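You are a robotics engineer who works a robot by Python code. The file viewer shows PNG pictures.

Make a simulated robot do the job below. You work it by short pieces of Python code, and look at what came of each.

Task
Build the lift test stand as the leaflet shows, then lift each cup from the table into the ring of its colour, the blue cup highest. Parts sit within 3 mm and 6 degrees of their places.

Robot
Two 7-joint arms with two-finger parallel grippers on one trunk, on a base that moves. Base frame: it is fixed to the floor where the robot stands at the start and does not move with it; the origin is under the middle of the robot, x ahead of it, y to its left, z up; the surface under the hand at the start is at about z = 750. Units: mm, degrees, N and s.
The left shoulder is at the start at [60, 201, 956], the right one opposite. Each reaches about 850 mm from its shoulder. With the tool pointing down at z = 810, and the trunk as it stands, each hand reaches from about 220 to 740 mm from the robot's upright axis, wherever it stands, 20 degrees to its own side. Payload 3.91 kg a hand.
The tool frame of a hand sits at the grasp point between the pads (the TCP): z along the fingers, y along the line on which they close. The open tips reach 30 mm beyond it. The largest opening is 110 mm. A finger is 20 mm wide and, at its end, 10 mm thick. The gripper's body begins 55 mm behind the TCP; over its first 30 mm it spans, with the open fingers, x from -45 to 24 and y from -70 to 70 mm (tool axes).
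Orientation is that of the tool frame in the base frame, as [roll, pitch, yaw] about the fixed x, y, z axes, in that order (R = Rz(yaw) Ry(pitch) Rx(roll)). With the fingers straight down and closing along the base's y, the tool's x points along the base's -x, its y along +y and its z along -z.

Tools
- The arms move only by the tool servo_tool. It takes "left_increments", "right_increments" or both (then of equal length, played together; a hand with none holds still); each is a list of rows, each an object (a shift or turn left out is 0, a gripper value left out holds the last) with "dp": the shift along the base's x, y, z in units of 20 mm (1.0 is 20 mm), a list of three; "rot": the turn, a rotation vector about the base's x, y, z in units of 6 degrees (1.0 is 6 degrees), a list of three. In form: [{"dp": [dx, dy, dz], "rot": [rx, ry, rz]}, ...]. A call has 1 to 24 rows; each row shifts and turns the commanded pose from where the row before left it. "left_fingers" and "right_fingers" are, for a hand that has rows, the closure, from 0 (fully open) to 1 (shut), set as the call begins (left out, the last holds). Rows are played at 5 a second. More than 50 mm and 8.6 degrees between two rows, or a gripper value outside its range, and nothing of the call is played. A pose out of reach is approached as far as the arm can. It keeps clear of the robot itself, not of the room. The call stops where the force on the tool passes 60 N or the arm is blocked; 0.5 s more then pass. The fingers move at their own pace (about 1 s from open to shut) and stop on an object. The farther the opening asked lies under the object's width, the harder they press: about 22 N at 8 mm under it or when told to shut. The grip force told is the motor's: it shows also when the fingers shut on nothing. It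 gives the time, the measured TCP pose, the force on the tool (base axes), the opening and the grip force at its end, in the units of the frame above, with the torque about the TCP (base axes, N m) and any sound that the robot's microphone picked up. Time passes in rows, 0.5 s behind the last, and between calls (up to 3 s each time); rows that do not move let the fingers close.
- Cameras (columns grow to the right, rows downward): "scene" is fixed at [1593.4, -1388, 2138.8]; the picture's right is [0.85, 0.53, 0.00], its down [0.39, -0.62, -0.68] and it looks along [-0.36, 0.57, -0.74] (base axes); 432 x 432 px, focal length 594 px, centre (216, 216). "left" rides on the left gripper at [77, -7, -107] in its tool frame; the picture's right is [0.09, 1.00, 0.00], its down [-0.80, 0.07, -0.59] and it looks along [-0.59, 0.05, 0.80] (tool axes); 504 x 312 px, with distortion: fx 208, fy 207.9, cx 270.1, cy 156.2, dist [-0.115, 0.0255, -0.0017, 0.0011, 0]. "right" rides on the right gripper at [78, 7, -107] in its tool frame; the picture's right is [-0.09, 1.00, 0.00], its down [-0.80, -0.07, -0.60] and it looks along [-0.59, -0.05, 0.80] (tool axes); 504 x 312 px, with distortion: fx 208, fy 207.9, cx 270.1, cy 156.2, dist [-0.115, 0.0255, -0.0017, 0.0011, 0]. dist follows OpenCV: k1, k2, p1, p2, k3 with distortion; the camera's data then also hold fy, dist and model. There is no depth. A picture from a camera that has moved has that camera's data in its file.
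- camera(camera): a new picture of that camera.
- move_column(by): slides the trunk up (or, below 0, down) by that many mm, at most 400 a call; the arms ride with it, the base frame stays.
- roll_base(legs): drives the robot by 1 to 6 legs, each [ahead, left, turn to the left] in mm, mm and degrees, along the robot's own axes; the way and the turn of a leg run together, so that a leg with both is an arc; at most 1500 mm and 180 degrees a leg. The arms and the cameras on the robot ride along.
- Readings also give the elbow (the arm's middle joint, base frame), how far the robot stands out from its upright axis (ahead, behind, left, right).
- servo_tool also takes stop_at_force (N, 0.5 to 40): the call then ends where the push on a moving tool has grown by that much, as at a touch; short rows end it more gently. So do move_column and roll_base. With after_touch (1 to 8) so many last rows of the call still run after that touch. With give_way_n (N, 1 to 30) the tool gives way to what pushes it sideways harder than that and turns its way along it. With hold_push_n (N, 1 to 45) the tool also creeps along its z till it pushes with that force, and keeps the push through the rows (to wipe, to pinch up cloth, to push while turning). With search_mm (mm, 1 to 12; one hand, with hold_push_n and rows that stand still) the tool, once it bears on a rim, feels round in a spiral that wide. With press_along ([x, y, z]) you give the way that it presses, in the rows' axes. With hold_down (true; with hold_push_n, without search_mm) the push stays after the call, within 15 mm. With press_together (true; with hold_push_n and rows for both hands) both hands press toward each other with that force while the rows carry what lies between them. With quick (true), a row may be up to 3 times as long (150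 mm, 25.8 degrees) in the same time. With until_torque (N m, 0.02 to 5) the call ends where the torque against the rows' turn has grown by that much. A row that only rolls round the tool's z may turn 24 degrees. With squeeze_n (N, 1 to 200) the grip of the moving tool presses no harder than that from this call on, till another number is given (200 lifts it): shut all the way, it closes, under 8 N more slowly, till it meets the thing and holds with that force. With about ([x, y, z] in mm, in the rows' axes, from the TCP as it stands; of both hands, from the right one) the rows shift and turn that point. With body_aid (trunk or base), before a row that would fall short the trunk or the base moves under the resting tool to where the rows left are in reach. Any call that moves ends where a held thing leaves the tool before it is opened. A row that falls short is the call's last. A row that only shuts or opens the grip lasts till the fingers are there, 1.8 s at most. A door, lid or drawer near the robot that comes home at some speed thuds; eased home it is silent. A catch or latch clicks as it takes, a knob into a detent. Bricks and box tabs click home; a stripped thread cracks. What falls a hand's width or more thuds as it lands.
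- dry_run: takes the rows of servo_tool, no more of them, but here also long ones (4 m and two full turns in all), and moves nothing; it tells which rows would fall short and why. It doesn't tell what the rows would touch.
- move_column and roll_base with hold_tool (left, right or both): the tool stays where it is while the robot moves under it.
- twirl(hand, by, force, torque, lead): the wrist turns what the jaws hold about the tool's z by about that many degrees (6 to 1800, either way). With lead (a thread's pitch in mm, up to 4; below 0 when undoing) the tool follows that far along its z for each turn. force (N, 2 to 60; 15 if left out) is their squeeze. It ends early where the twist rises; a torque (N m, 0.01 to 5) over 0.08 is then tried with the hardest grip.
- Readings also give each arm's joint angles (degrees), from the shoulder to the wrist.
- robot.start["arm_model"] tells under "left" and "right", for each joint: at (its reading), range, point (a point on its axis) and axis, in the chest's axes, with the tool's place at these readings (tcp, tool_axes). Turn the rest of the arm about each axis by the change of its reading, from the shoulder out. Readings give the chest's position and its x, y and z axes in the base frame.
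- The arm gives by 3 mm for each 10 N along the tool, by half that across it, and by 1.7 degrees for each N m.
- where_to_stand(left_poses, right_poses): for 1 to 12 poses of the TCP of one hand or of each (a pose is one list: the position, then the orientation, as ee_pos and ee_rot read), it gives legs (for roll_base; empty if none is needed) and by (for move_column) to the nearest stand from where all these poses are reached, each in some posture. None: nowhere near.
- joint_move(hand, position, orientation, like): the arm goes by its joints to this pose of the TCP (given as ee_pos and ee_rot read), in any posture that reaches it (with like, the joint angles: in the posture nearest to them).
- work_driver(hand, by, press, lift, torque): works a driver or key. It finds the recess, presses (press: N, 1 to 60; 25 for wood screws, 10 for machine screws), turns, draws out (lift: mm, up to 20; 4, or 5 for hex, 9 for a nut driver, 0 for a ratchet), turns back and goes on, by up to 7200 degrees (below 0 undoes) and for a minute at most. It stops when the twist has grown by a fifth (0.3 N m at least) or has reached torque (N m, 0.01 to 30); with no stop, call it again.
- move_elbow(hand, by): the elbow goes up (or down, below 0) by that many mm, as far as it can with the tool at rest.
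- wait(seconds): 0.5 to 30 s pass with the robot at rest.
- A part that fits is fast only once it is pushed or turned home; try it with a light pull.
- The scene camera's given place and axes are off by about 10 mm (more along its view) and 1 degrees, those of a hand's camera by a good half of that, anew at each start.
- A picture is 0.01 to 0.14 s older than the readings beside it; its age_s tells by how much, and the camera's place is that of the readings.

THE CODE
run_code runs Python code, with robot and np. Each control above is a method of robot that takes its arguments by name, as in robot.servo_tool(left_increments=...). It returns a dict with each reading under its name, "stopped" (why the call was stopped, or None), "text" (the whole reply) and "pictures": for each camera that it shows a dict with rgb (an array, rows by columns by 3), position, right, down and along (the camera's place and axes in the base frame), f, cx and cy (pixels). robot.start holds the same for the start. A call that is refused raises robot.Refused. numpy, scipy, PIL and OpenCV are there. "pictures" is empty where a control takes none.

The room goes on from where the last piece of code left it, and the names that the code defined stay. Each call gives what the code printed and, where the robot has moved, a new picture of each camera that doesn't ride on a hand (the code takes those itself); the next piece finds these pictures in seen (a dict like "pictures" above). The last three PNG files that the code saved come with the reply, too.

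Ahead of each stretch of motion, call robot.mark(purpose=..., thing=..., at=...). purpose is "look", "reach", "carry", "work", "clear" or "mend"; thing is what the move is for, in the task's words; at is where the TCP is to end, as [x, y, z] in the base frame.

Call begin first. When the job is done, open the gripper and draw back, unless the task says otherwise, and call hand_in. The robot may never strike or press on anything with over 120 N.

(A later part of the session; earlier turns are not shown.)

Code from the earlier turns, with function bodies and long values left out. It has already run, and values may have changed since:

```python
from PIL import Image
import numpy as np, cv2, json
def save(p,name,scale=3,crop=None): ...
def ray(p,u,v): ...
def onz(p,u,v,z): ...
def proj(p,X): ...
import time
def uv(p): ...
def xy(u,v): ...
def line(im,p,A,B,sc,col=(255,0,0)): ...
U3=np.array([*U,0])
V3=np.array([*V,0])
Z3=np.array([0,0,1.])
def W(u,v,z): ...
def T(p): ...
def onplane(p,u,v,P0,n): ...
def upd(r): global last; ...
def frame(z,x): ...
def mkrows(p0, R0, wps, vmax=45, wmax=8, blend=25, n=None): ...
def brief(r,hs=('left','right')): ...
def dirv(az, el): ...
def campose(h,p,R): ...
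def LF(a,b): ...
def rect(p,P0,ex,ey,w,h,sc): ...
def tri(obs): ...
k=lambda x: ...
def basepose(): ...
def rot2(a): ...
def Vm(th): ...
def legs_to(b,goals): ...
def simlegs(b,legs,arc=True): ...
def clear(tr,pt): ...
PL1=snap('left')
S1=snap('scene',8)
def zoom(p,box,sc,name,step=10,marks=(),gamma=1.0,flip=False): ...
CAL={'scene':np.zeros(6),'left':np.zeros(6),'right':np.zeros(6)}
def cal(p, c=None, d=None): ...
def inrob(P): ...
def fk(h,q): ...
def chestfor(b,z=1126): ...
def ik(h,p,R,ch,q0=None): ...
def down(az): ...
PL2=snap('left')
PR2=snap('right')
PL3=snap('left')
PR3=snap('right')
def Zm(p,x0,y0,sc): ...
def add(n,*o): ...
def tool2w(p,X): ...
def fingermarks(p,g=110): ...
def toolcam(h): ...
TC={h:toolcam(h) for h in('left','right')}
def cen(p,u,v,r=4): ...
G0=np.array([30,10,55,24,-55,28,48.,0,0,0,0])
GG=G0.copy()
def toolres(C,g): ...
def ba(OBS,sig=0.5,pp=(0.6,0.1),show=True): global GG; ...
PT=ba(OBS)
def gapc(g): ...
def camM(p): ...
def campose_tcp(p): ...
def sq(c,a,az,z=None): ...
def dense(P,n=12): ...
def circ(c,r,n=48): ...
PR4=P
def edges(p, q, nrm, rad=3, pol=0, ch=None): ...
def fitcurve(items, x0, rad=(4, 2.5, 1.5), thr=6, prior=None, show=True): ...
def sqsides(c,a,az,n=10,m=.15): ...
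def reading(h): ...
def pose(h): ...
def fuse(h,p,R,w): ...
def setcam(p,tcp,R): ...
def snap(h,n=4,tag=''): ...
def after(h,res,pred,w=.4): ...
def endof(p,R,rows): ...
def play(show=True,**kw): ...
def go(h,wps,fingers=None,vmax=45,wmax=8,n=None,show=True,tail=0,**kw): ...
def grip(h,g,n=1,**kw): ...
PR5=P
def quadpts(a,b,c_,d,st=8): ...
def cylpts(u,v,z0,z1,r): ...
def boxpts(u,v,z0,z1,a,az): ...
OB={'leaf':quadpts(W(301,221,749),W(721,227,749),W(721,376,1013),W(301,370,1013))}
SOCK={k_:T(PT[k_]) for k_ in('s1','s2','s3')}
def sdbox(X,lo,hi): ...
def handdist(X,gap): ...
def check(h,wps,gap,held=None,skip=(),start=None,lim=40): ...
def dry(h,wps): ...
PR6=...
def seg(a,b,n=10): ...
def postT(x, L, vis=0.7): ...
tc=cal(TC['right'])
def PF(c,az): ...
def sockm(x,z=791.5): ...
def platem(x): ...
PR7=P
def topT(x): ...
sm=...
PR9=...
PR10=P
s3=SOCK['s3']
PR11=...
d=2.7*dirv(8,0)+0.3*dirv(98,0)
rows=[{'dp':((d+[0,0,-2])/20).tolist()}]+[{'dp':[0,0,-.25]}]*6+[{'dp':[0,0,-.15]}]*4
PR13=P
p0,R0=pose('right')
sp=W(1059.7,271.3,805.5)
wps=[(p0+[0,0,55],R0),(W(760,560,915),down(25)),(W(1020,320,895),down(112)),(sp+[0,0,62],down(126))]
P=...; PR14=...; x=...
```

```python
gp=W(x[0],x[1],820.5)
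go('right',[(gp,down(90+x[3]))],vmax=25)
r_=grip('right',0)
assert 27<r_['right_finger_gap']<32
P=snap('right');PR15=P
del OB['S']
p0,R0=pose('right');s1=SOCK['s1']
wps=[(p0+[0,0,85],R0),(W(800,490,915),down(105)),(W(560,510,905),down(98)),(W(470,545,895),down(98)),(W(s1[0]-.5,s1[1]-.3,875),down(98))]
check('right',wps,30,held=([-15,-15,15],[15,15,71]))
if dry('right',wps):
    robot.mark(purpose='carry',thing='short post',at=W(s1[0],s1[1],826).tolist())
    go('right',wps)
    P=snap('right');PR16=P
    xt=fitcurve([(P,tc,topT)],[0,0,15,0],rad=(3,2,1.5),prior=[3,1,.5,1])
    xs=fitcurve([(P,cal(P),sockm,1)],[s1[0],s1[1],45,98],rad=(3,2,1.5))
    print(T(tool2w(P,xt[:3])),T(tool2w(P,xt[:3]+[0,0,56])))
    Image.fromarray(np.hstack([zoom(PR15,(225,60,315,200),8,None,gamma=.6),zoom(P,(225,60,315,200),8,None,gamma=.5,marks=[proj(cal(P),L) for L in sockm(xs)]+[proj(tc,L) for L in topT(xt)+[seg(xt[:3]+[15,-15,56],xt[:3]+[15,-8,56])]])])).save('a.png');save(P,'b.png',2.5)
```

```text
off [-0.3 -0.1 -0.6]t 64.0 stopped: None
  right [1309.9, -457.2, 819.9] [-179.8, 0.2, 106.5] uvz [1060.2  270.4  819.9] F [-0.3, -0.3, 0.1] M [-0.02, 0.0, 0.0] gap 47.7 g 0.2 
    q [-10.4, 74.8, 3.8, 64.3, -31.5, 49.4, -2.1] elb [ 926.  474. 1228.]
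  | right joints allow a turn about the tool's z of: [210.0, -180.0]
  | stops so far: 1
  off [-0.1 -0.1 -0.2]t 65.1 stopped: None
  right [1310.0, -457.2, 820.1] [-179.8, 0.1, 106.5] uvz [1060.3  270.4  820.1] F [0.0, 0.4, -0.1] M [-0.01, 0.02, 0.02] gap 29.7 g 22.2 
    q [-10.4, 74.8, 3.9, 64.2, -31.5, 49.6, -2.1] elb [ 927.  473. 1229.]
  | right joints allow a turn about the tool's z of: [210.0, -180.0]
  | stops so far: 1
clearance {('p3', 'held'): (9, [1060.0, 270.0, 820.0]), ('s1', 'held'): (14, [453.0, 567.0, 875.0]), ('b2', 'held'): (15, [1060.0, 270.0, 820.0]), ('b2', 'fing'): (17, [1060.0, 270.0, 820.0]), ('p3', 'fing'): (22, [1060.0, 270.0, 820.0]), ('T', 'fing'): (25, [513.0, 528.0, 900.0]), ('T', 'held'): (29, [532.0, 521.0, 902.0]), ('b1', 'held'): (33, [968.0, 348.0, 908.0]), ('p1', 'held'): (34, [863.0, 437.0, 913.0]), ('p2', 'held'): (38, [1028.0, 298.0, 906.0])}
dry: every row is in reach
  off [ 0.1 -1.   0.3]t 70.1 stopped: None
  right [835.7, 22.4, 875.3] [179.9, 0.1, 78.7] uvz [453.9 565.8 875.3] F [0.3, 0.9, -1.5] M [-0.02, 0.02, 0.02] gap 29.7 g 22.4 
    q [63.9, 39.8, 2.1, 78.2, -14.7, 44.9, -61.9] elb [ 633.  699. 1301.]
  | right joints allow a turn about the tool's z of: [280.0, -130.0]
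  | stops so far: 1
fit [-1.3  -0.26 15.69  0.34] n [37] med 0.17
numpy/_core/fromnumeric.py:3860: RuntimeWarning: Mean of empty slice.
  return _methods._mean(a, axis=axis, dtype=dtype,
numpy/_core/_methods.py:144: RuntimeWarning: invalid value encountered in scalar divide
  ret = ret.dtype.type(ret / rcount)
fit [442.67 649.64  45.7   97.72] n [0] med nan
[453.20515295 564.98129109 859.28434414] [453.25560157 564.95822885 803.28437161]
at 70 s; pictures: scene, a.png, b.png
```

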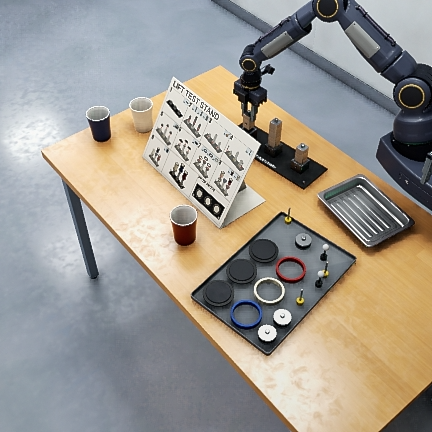

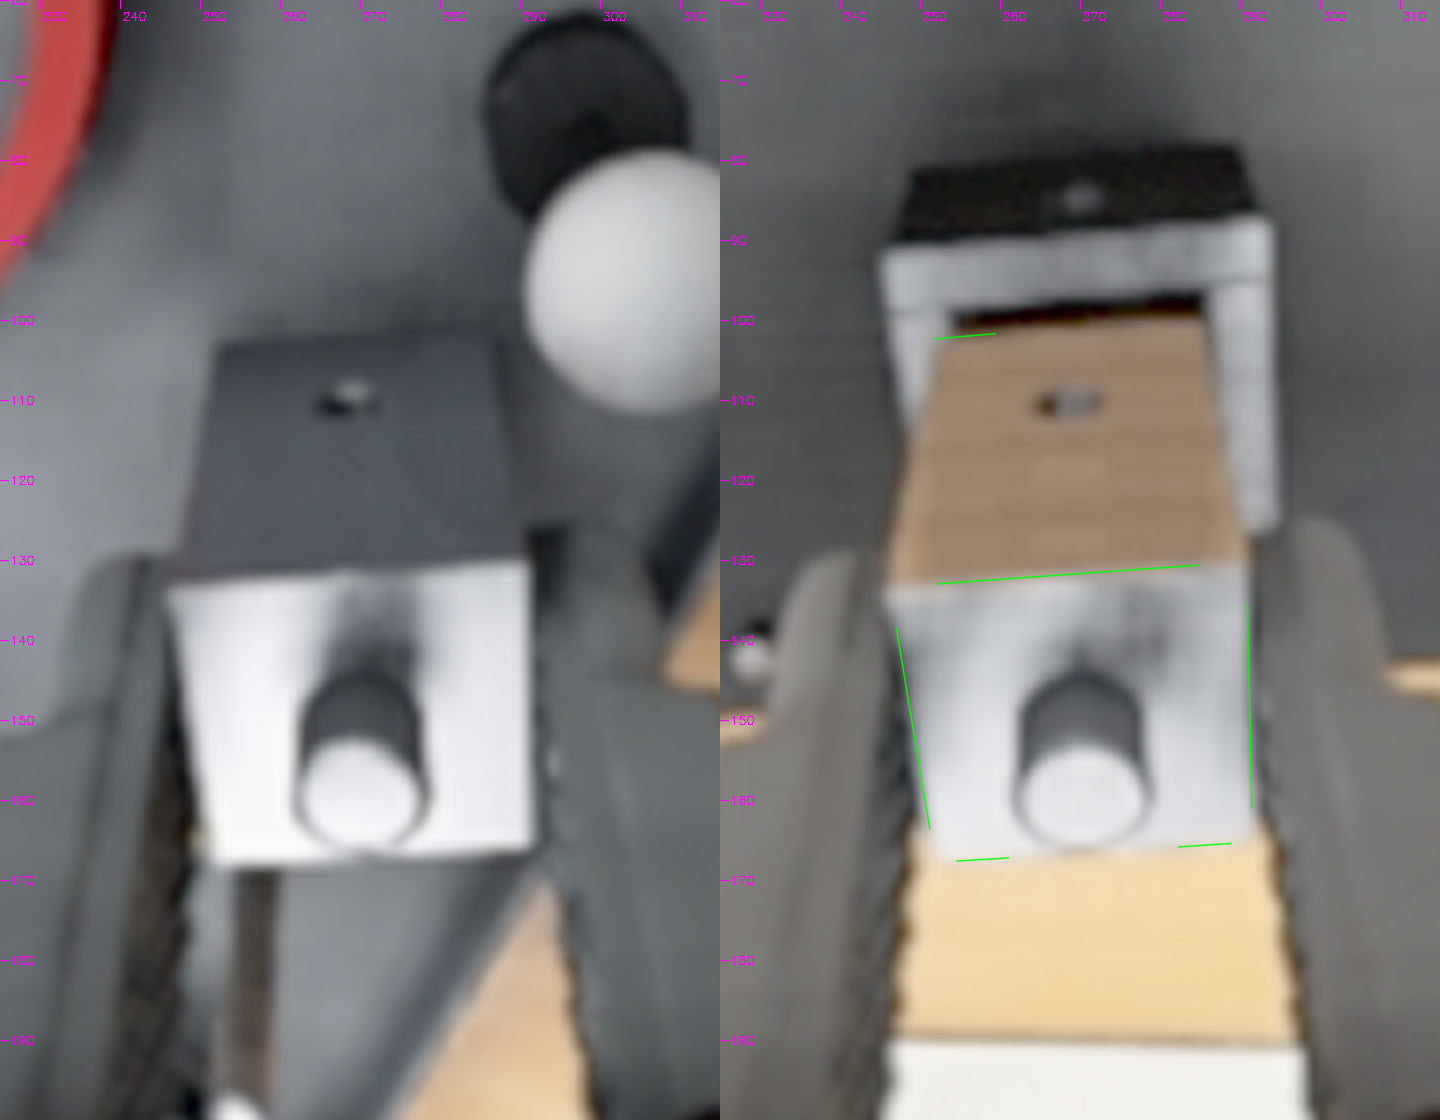

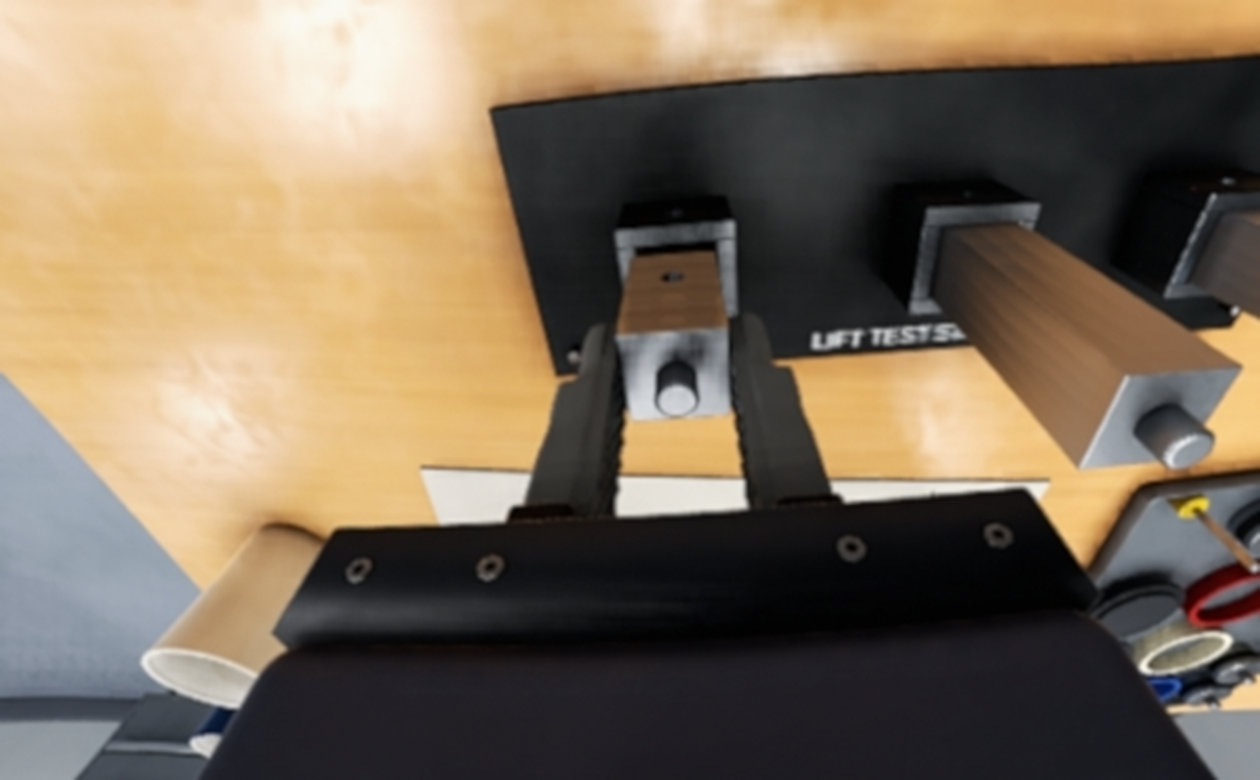

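```python
a=onz(cal(P),269.5,88.6,791);print(T(a),T(a-22.5*dirv(98,0)))
a=T(a-22.5*dirv(98,0))
xs=fitcurve([(P,cal(P),lambda x:sockm(x,791),1)],[a[0],a[1],45,98],rad=(2,1.5),thr=3,prior=[5,5,1,3])
zoom(P,(225,60,315,140),12,'a.png',gamma=.5,marks=[proj(cal(P),L) for L in sockm(xs,791)])
print(T(tool2w(P,xt[:3]+[0,0,56])))
```

```text
[451.90854885 587.07036647 791.        ] [455.03994363 564.78933492 791.        ]
fit [454.79 563.9   45.    97.88] n [30] med 0.11
[453.25560157 564.95822885 803.28437161]
at 70 s; pictures: a.png
```

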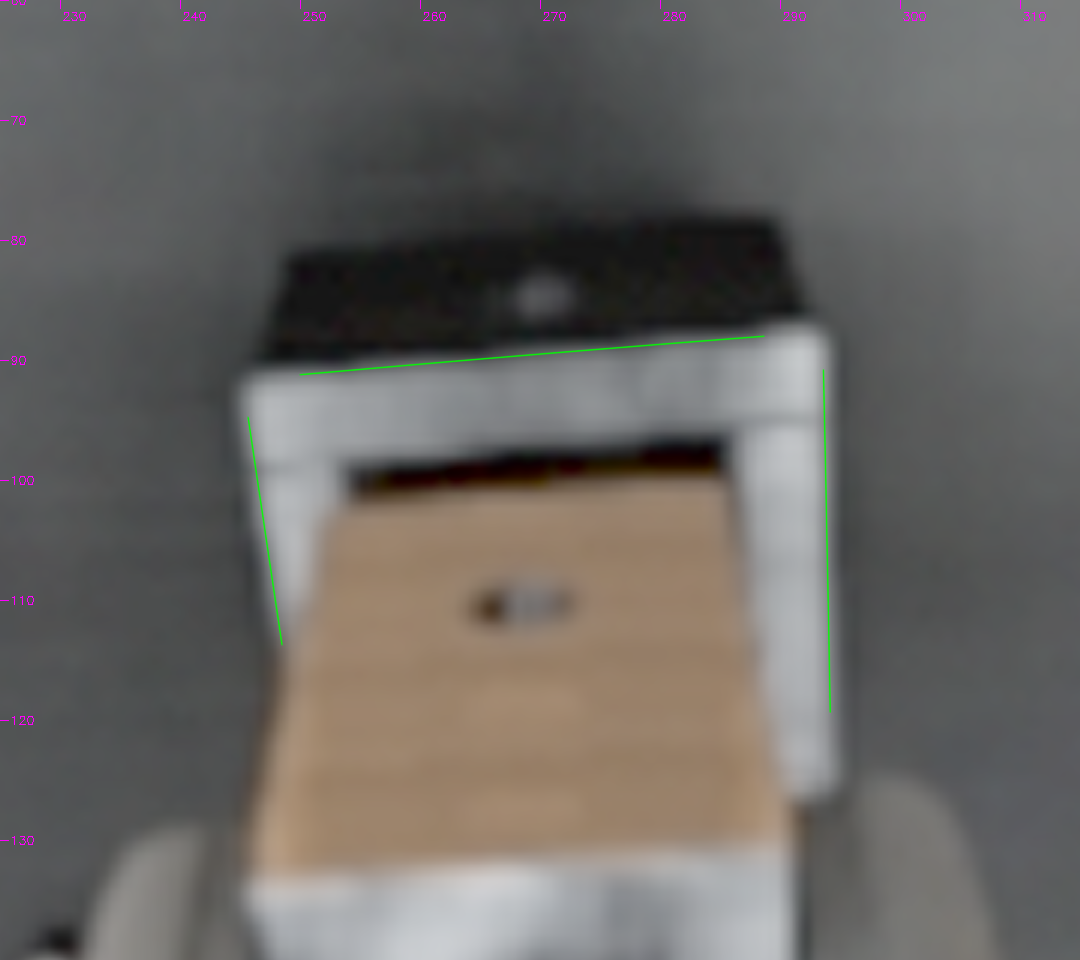

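```python
d=1.4*U3-0.7*V3
rows=[{'dp':((d+[0,0,-7])/20).tolist()}]+[{'dp':[0,0,-.25]}]*7+[{'dp':[0,0,-.15]}]*4
r_=play(right_increments=rows,stop_at_force=7)
P=snap('right');PR17=P
xt=fitcurve([(P,tc,topT)],xt,rad=(3,2,1.5))
zoom(P,(225,65,315,200),8,'a.png',gamma=.5);save(P,'b.png',2.5)
```

```text
off [2.1 1.4 5.5]t 73.3 stopped: stopped in row 12 (right hand): the force on the tool changed by as much as was asked; the commanded pose now lies on the row's line, as far along as the tool got
  right [838.5, 23.4, 826.5] [180.0, 0.2, 78.7] uvz [456.2 567.6 826.5] F [-0.1, -1.0, 1.1] M [-0.06, 0.03, 0.03] gap 29.7 g 22.2 
    q [64.2, 45.9, 1.5, 76.8, -15.1, 40.1, -61.6] elb [ 614.  693. 1272.]
  | right joints allow a turn about the tool's z of: [280.0, -130.0]
  | stops so far: 1
  | stopped in row 12 (right hand): the force on the tool changed by as much as was asked; the commanded pose now lies on the row's line, as far along as the tool got
fit [-1.33 -0.28 15.29  0.35] n [37] med 0.17
at 73 s; pictures: scene, a.png, b.png
```

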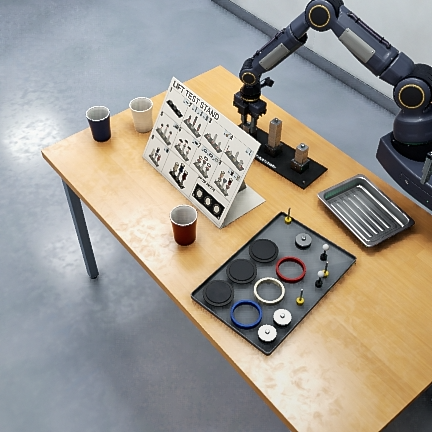

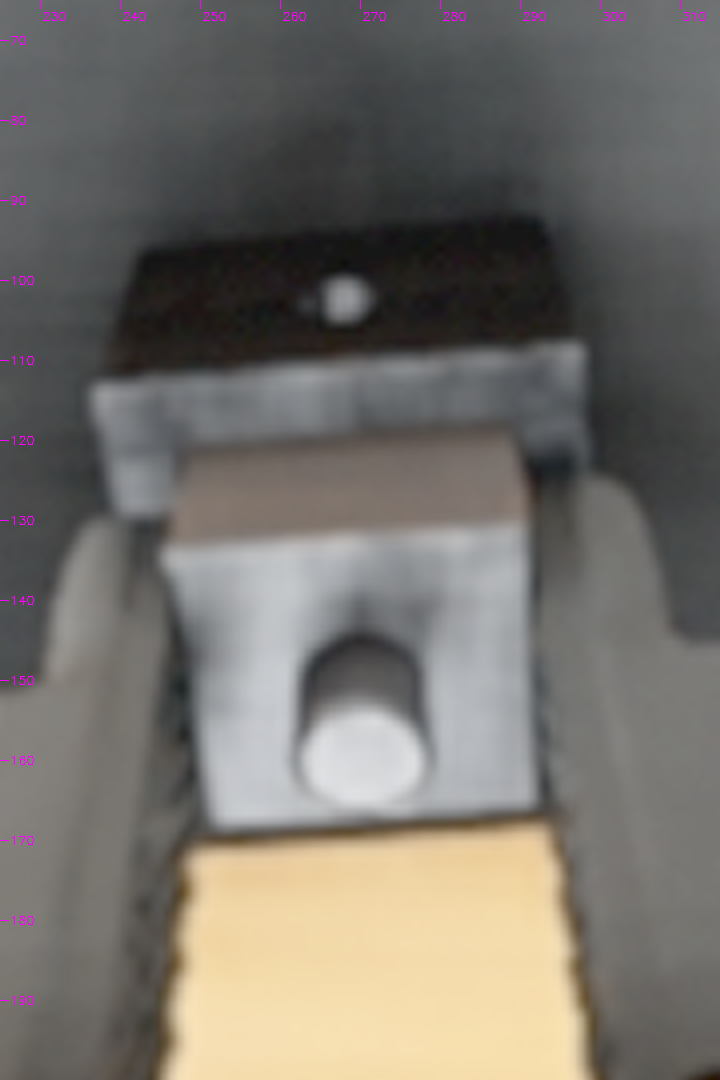

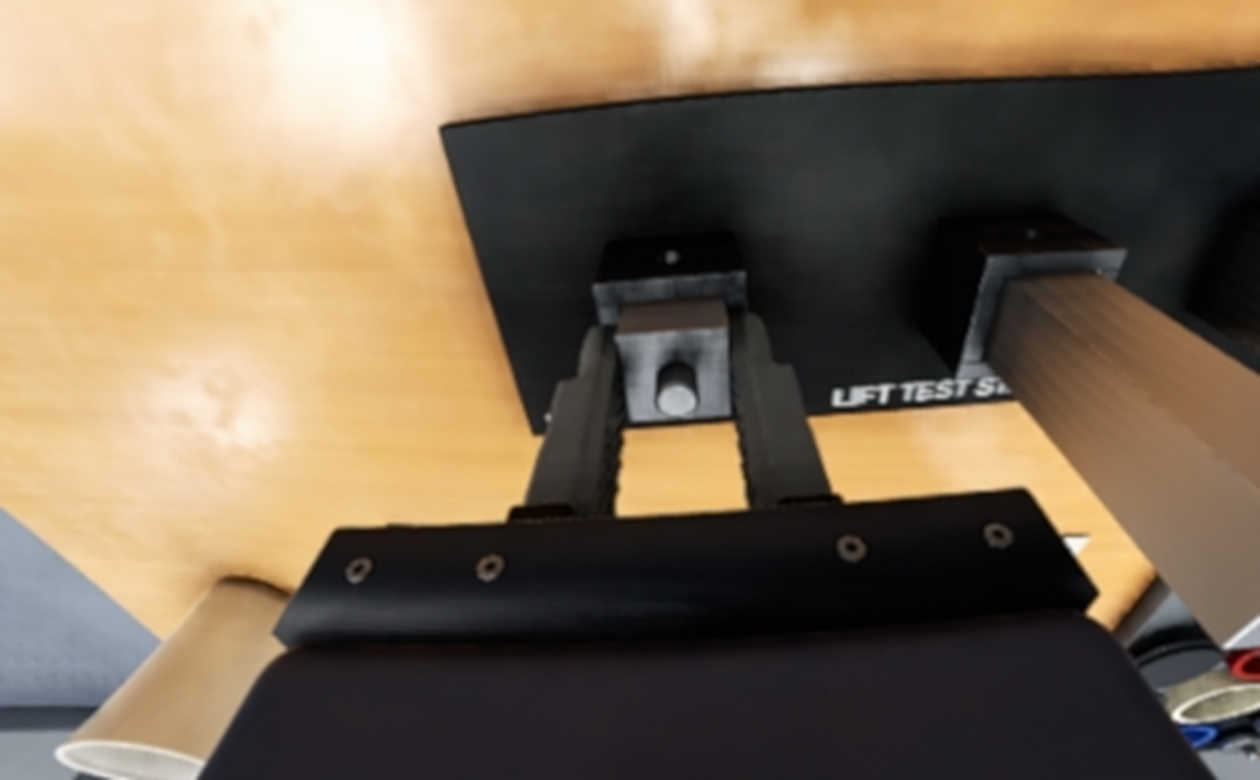

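```python
def arc(c,r,a0=0,a1=360,n=36):
    t=np.radians(np.linspace(a0,a1,n,endpoint=(a1-a0<360)));return np.array(c)+r*(np.outer(np.cos(t),U3)+np.outer(np.sin(t),V3))
def sph(c,r,cam,n=24):
    d=c-cam['position'];D=np.linalg.norm(d);d=d/D;e=np.cross(d,Z3+[.1,0,0]);e/=np.linalg.norm(e);f=np.cross(d,e);t=np.linspace(0,2*np.pi,n,endpoint=False)
    return c-d*r*r/D+r*np.sqrt(1-r*r/D/D)*(np.outer(np.cos(t),e)+np.outer(np.sin(t),f))
def handmask(p):
    # True where the hand does not hide the scene
    c=cal(TC[p['hand']]);g=p.get('gap',110)/2;m=np.ones((312,504),np.uint8)
    for s_ in(-1,1):
        for z0,z1,t in((8,31,11),(-60,9,19)):
            q=proj(c,[[a,s_*b,z] for a in(-11,11) for b in(g-1.5,g+t) for z in(z0,z1)]);cv2.fillConvexPoly(m,cv2.convexHull(q.round().astype(np.int32)),0)
    q=proj(c,[[GG[3],y,-55] for y in(-72,72)]);cv2.fillConvexPoly(m,np.array([[q[0,0]-12,q[0,1]-4],[q[1,0]+12,q[1,1]-4],[504,312],[0,312]]).astype(np.int32),0)
    return cv2.erode(m,np.ones((3,3)))
def vis(p):
    if p['hand']=='scene': return lambda q:np.ones(len(q),bool)
    m=handmask(p);return lambda q:(q[:,0]>3)&(q[:,0]<500)&(q[:,1]>3)&(q[:,1]<308)&(m[q[:,1].clip(0,311).astype(int),q[:,0].clip(0,503).astype(int)]>0)
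for p,g in((PR4,56),(PR5,30)): p['gap']=g
M={'c1':[*T(PT['c1']),25],'c2':[*T(PT['c2']),25],'c3':[*T(PT['c3']),25],'p1':[*T(PT['p1h']),11],'p2':[*T(PT['p2h']),11],'p3':[*T(PT['p3h']),11],
'rr':[*T(PT['rr']),43],'rw':[992,188,763,43],'rb':[1010,88,763,43],'l1':[873,271,765,34],'l2':[889,174,765,34],'l3':[908,73,765,34]}
def ov(p,name,sc=3,box=(0,0,504,230)):
    c=cal(p);ms=[proj(c,circ(W(*m[:3]),m[3])) for m in M.values() if (W(*m[:3])-c['position'])@c['along']>40]
    return zoom(p,box,sc,name,step=50,gamma=.6,marks=ms)
Image.fromarray(np.vstack([ov(p,None) for p in(PR14,PR15)])).save('a.png');Image.fromarray(np.vstack([ov(p,None) for p in(PR5,PR10)])).save('b.png')
```

```text
at 73 s; pictures: a.png, b.png
```

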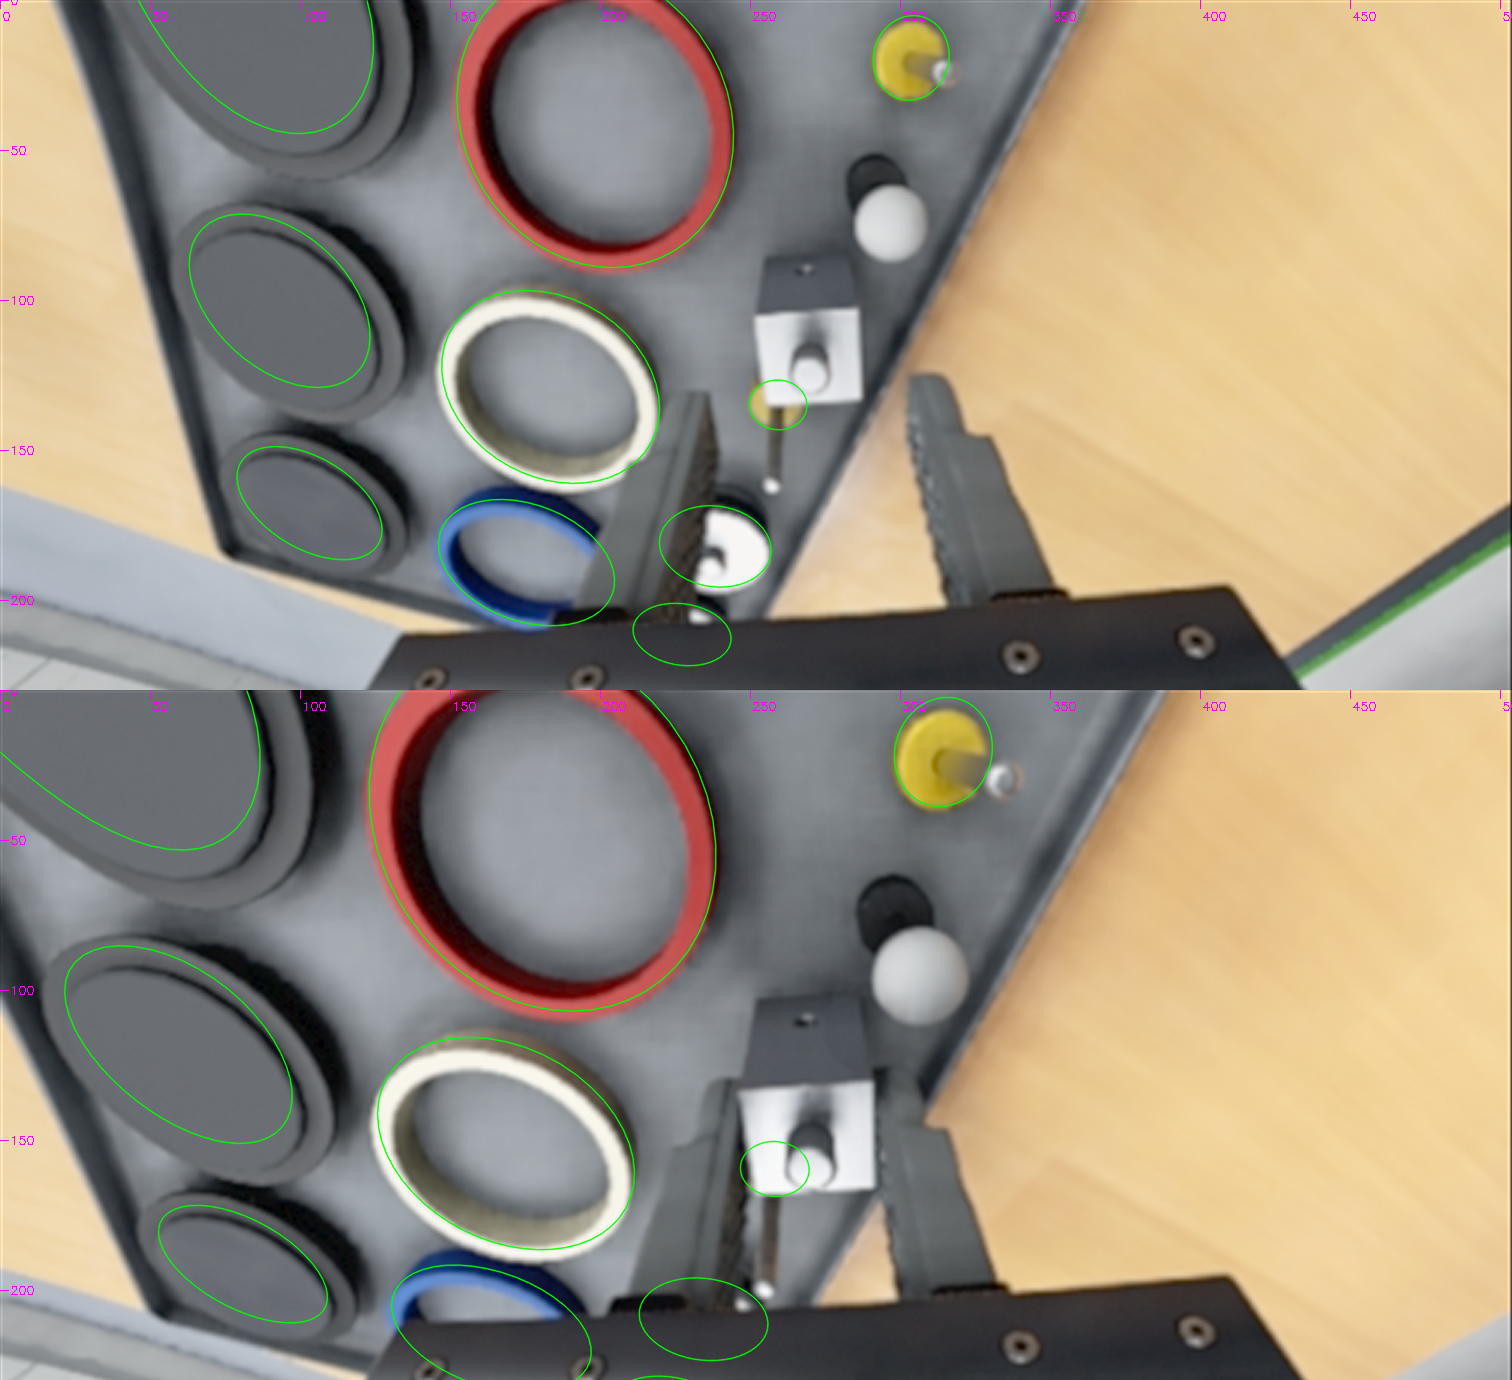

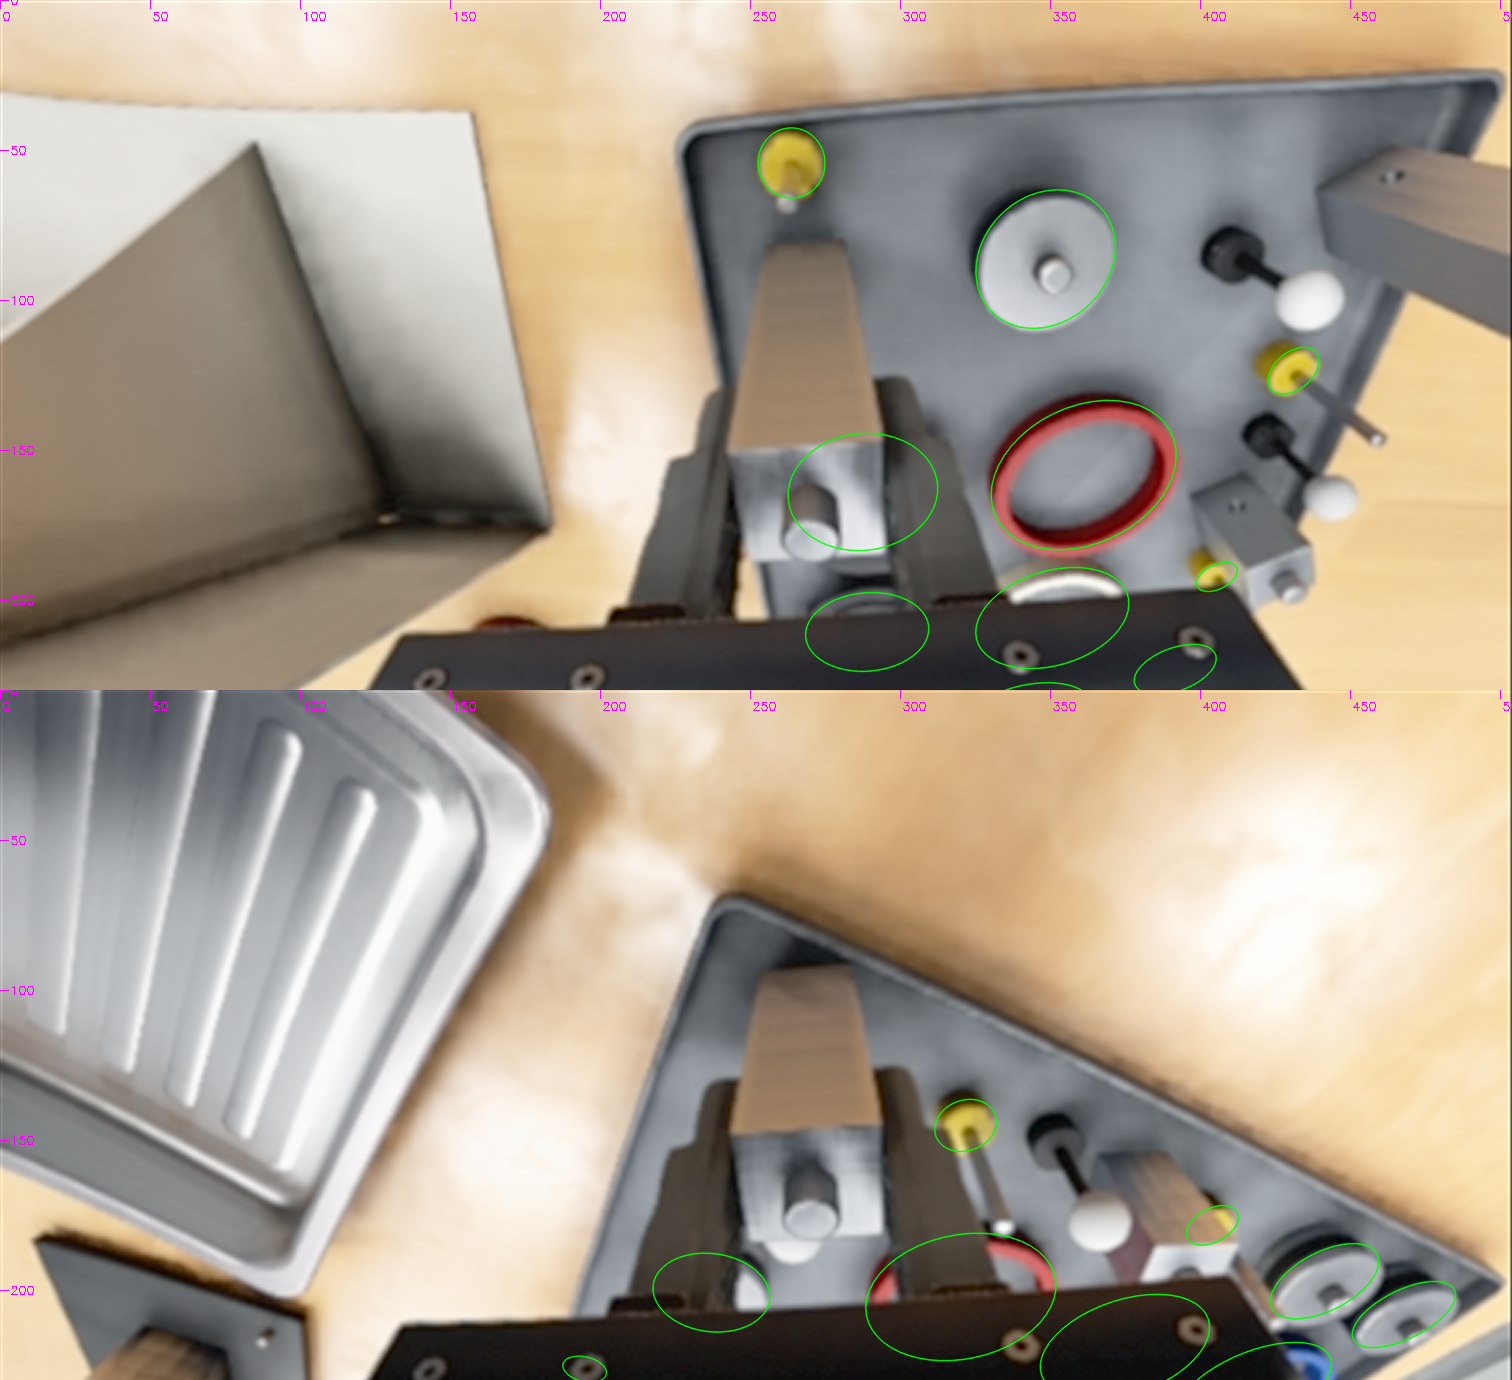

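```python
PAR={'b1':T(PT['b1']),'b2':T(PT['b2']),'rball':[10.],'c1':M['c1'][:2],'c2':M['c2'][:2],'c3':M['c3'][:2],'cell':[770,24.5],'p1':M['p1'][:2],'p2':M['p2'][:2],'p3':M['p3'][:2],'head':[765,10.],
 'rr':[974,285.5],'rw':[991.5,186.5],'rb':[1009.5,87.5],'ring':[765,42.5,36],'plate':[567.3,582.5,7.9],'sock':[791.3,22.5,114.5],'pl':[754.3,185,65.5,0]}
PAR={k:np.array(v,float) for k,v in PAR.items()}
def sockc(Q,i,z=None): return W(*Q['plate'][:2],Q['sock'][0] if z is None else z)+(i-2)*Q['sock'][2]*dirv(Q['plate'][2],0)
def plate_edges(Q):
    F=PF(W(*Q['plate'][:2],Q['pl'][0]),Q['plate'][2]);L,B_=Q['pl'][1:3];return [seg(F(-L+8,B_),F(L-8,B_),30),seg(F(-L+8,-B_),F(L-8,-B_),30),seg(F(L,-B_+8),F(L,B_-8),10),seg(F(-L,-B_+8),F(-L,B_-8),10)]
CUR={}
for k_ in('b1','b2'): CUR[k_]=(lambda Q,c,k_=k_:[sph(W(*Q[k_]),Q['rball'][0],c)],1,(0,0,1))
for k_ in('c1','c2','c3'): CUR[k_]=(lambda Q,c,k_=k_:[arc(W(*Q[k_],Q['cell'][0]),Q['cell'][1])],1,(.33,.33,.33))
for k_ in('p1','p2','p3'): CUR[k_]=(lambda Q,c,k_=k_:[arc(W(*Q[k_],Q['head'][0]),Q['head'][1],n=20)],1,(1,0,0))
for k_,ch in(('rr',(1,0,0)),('rw',(0,0,1))):
    CUR[k_+'o']=(lambda Q,c,k_=k_:[arc(W(*Q[k_],Q['ring'][0]),Q['ring'][1])],1,ch);CUR[k_+'i']=(lambda Q,c,k_=k_:[arc(W(*Q[k_],Q['ring'][0]),Q['ring'][2])],-1,ch)
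CUR['rbo']=(lambda Q,c:[arc(W(*Q['rb'],Q['ring'][0]),Q['ring'][1])],1,(0,0,1));CUR['rbi']=(lambda Q,c:[arc(W(*Q['rb'],Q['ring'][0]),Q['ring'][2])],-1,(0,0,1))
for i in(1,2,3): CUR['s%d'%i]=(lambda Q,c,i=i:sqsides(sockc(Q,i),2*Q['sock'][1],Q['plate'][2],n=8),1,(0,0,1))
def s_near(i,k): return (lambda Q,c:[L if j==k else (L[:3] if j==(k+1)%4 else L[-3:]) for j,L in enumerate(sqsides(sockc(Q,i),2*Q['sock'][1],Q['plate'][2],n=8)) if j!=(k+2)%4],1,(0,0,1))
for i in(1,2,3): CUR['s%du'%i]=s_near(i,3);CUR['s%dv'%i]=s_near(i,0)
CUR['plate']=(lambda Q,c:plate_edges(Q),-1,(1,0,0))
RG=['rro','rri'];WG=['rwo','rwi'];BG=['rbo','rbi']
ITEMS=[(PR2,['s1','s2','s3','plate','c1','b1']+RG),(PR3,['s1','s2','s3','plate','c1','c3','b1','p1','p2']+RG+WG+BG),(PL2,['s2','s3','plate']),(PL1,['s3','plate']),(PL3,['c1','c2','c3','b1','b2','p1','p2','p3']+RG+BG),
(S1,['c1','c2','c3','b1','b2','s2','s3']+RG+WG+BG),(PR4,['c1','b1','b2','p1','p2']+RG),(PR5,['c1','b1','b2','p1','p2']+RG),(PR9,['c1','c2','c3','b1','b2','p2']+RG),(PR10,['c2','c3','b2','p2']),
(PR14,['b2','p2','c2']+RG+WG+BG),(PR15,['b2','p2']+RG+WG),(PR6,['s2u','plate']),(PR7,['s2u','plate']),(PR11,['s3u','plate']),(PR13,['s3u','plate']),(PR16,['s1v','s2v','plate']),(PR17,['s1v','s2v','plate'])]
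DP={};BIAS={'scene':0.,'left':0.,'right':0.}
def joint(ITEMS,rads=(3,2,1.5),pp=(.45,.07),thr=10,fixcal=False):
    global GG
    hs=['scene','left','right'];pri=np.array([[10,10,20,1,1,1],[4,4,6,.6,.6,.6],[4,4,6,.6,.6,.6]]);keys=list(PAR);ng=len(G0)
    for rad in rads:
        meas=[]
        for p,names in ITEMS:
            DP.setdefault(p['id'],np.zeros(6));c=cal(p,None,DP[p['id']]);vm=vis(p);ms=[]
            for nm in names:
                f,pol,ch=CUR[nm][:3];Ls=f(PAR,c);qs=[proj(c,L) for L in Ls];q=np.concatenate(qs);X=np.concatenate(Ls)
                cc=proj(c,X.mean(0))[0] if nm!='plate' else None
                tg=np.concatenate([np.gradient(a,axis=0) for a in qs]);n=np.stack([tg[:,1],-tg[:,0]],1);n/=np.linalg.norm(n,axis=1)[:,None]+1e-9
                inn=proj(c,X+(X.mean(0)-X)*.02);n*=np.sign(((q-inn)*n).sum(1)+1e-9)[:,None]
                ok=vm(q)&(((X-c['position'])@c['along'])>.5*np.linalg.norm(X-c['position'],axis=1))
                t,g=edges(p,np.nan_to_num(q).clip(-10,600),n,rad,pol,ch);ok&=g>thr
                if ok.sum()>2: ms.append((f,q+t[:,None]*n,n,ok,pol,nm))
            meas.append(ms)
        sizes=np.cumsum([0]+[len(PAR[k]) for k in keys]);nP=sizes[-1];o1=21+ng;o2=o1+nP
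        x0=np.r_[np.ravel([CAL[h] for h in hs]),[BIAS[h] for h in hs],GG,np.concatenate([PAR[k] for k in keys]),np.ravel([DP[p['id']] for p,_ in ITEMS])]
        def fp(x,k):
            p=ITEMS[k][0];hi=hs.index(p['hand']);Q={kk:x[o1+sizes[i]:o1+sizes[i+1]] for i,kk in enumerate(keys)};c=cal(p,x[6*hi:6*hi+6],x[o2+6*k:o2+6*k+6])
            return np.concatenate([((((proj(c,np.concatenate(f(Q,c)))-m)*n).sum(1)+pol*x[18+hi])[ok]) for f,m,n,ok,pol,nm in meas[k]]+[np.zeros(0)])/.6
        def fo(x): return np.r_[toolres(x[:18].reshape(3,6),x[21:o1])*.7,(x[:18].reshape(3,6)/pri).ravel(),x[18:21]/.3,(x[o1:o2]-x0[o1:o2])/20,(x[o2:].reshape(-1,6)/np.repeat(pp,3)).ravel()]
        x=x0.copy()
        for it in range(3):
            Js=[];rs=[]
            for k in range(len(ITEMS)):
                r0=fp(x,k);hi=hs.index(ITEMS[k][0]['hand']);J=np.zeros((len(r0),len(x)))
                for j in list(range(6*hi,6*hi+6))+[18+hi]+list(range(o1,o2))+list(range(o2+6*k,o2+6*k+6)):
                    xx=x.copy();xx[j]+=1e-3;J[:,j]=(fp(xx,k)-r0)/1e-3
                w=1/np.sqrt(1+(r0/.6)**2);Js.append(J*w[:,None]);rs.append(r0*w)
            r0=fo(x);J=np.stack([(fo(x+1e-3*e)-r0)/1e-3 for e in np.eye(len(x))],1);w=1/np.sqrt(1+(r0/3)**2);Js.append(J*w[:,None]);rs.append(r0*w)
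            J=np.vstack(Js);r0=np.concatenate(rs);x=x-np.linalg.lstsq(J,r0,rcond=None)[0]
        sd=np.sqrt(np.diag(np.linalg.pinv(J.T@J)))
        for i,h in enumerate(hs): CAL[h]=x[6*i:6*i+6].copy();BIAS[h]=x[18+i]
        GG=x[21:o1].copy()
        for i,kk in enumerate(keys): PAR[kk]=x[o1+sizes[i]:o1+sizes[i+1]].copy()
        for k,(p,_) in enumerate(ITEMS): DP[p['id']]=x[o2+6*k:o2+6*k+6].copy()
    for i,h in enumerate(hs): print(h,CAL[h].round(2),'+-',sd[6*i:6*i+6].round(2),'bias',round(BIAS[h],2))
    print('G',GG.round(1));print({k:v.round(1).tolist() for k,v in PAR.items()})
    for k,(p,_) in enumerate(ITEMS): print(p['id'],p['hand'],DP[p['id']].round(2),'n',len(fp(x,k)),'med',round(np.median(np.abs(fp(x,k)))*.6,2))
t0=time.time();joint(ITEMS);print(time.time()-t0)
def ov(p,name,sc=3,box=(0,0,504,230),names=None):
    c=cal(p,None,DP.get(p['id']));names=names or [n for q,ns in ITEMS if q is p for n in ns]
    ms=[proj(c,L) for n in names for L in CUR[n][0](PAR,c)]
    return zoom(p,box,sc,name,step=50,gamma=.6,marks=ms)
Image.fromarray(np.vstack([ov(p,None) for p in(PR14,PR5)])).save('a.png');Image.fromarray(np.vstack([ov(p,None) for p in(PR16,PR9)])).save('b.png')
```

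```text
scene [10.23  8.32  2.69 -0.86 -0.34  0.03] +- [5.32 4.67 3.81 0.16 0.18 0.15] bias 0.15
left [ 2.42  4.35  3.01  0.06 -0.42 -0.1 ] +- [0.22 0.85 1.25 0.07 0.06 0.06] bias 0.09
right [-1.29 -4.55 -3.34  0.38  0.42  0.02] +- [0.2  0.84 1.19 0.06 0.05 0.04] bias 0.36
G [ 29.9   9.8  55.9  24.7 -64.8  24.8  45.1 -20.7 -21.4 -25.2 -27.3]
{'b1': [999.6, 394.2, 805.7], 'b2': [1058.2, 315.6, 805.3], 'rball': [8.7], 'c1': [922.1, 385.2], 'c2': [1080.6, 154.9], 'c3': [1092.0, 90.9], 'cell': [773.8, 23.4], 'p1': [830.5, 408.4], 'p2': [1045.6, 351.7], 'p3': [1068.8, 231.3], 'head': [767.3, 9.7], 'rr': [974.1, 286.1], 'rw': [991.5, 187.9], 'rb': [1008.9, 89.4], 'ring': [768.4, 42.2, 36.5], 'plate': [568.6, 583.0, 8.0], 'sock': [794.4, 21.9, 115.1], 'pl': [756.5, 186.0, 65.7, 0.0]}
8 right [-0.11 -0.26 -0.22 -0.04 -0.03  0.02] n 269 med 0.14
11 right [ 0.3  -0.04  0.35 -0.04 -0.08 -0.  ] n 440 med 0.15
7 left [ 0.02  0.04  0.04  0.01 -0.   -0.01] n 121 med 0.14
4 left [ 0.2  -0.15  0.02 -0.03 -0.04  0.03] n 91 med 0.22
10 left [ 0.08  0.09  0.22  0.02  0.03 -0.01] n 309 med 0.16
6 scene [ 0.02  0.   -0.01 -0.   -0.    0.  ] n 436 med 0.15
13 right [-0.18  0.21 -0.03  0.03  0.03  0.01] n 166 med 0.14
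14 right [ 0.11  0.07 -0.14 -0.   -0.01 -0.04] n 182 med 0.16
18 right [-0.45 -0.57  0.09 -0.02  0.05  0.03] n 118 med 0.19
19 right [-0.21  0.19 -0.36  0.08 -0.01 -0.02] n 34 med 0.32
23 right [ 0.14 -0.19 -0.04 -0.04 -0.01 -0.02] n 208 med 0.15
24 right [0.04 0.39 0.01 0.02 0.01 0.03] n 164 med 0.12
15 right [-0.16  0.24  0.12  0.03  0.03  0.02] n 46 med 0.14
16 right [-0.37 -0.49  0.36 -0.05  0.04  0.02] n 40 med 0.11
20 right [ 0.7   0.01 -0.2  -0.01 -0.06 -0.01] n 46 med 0.1
22 right [ 0.24 -0.03  0.11 -0.02 -0.02 -0.01] n 44 med 0.13
25 right [ 0.32  0.66  0.03  0.05 -0.01  0.01] n 71 med 0.11
26 right [-0.77 -0.15 -0.34  0.02  0.06 -0.01] n 63 med 0.09
25.673824310302734
at 73 s; pictures: a.png, b.png
```

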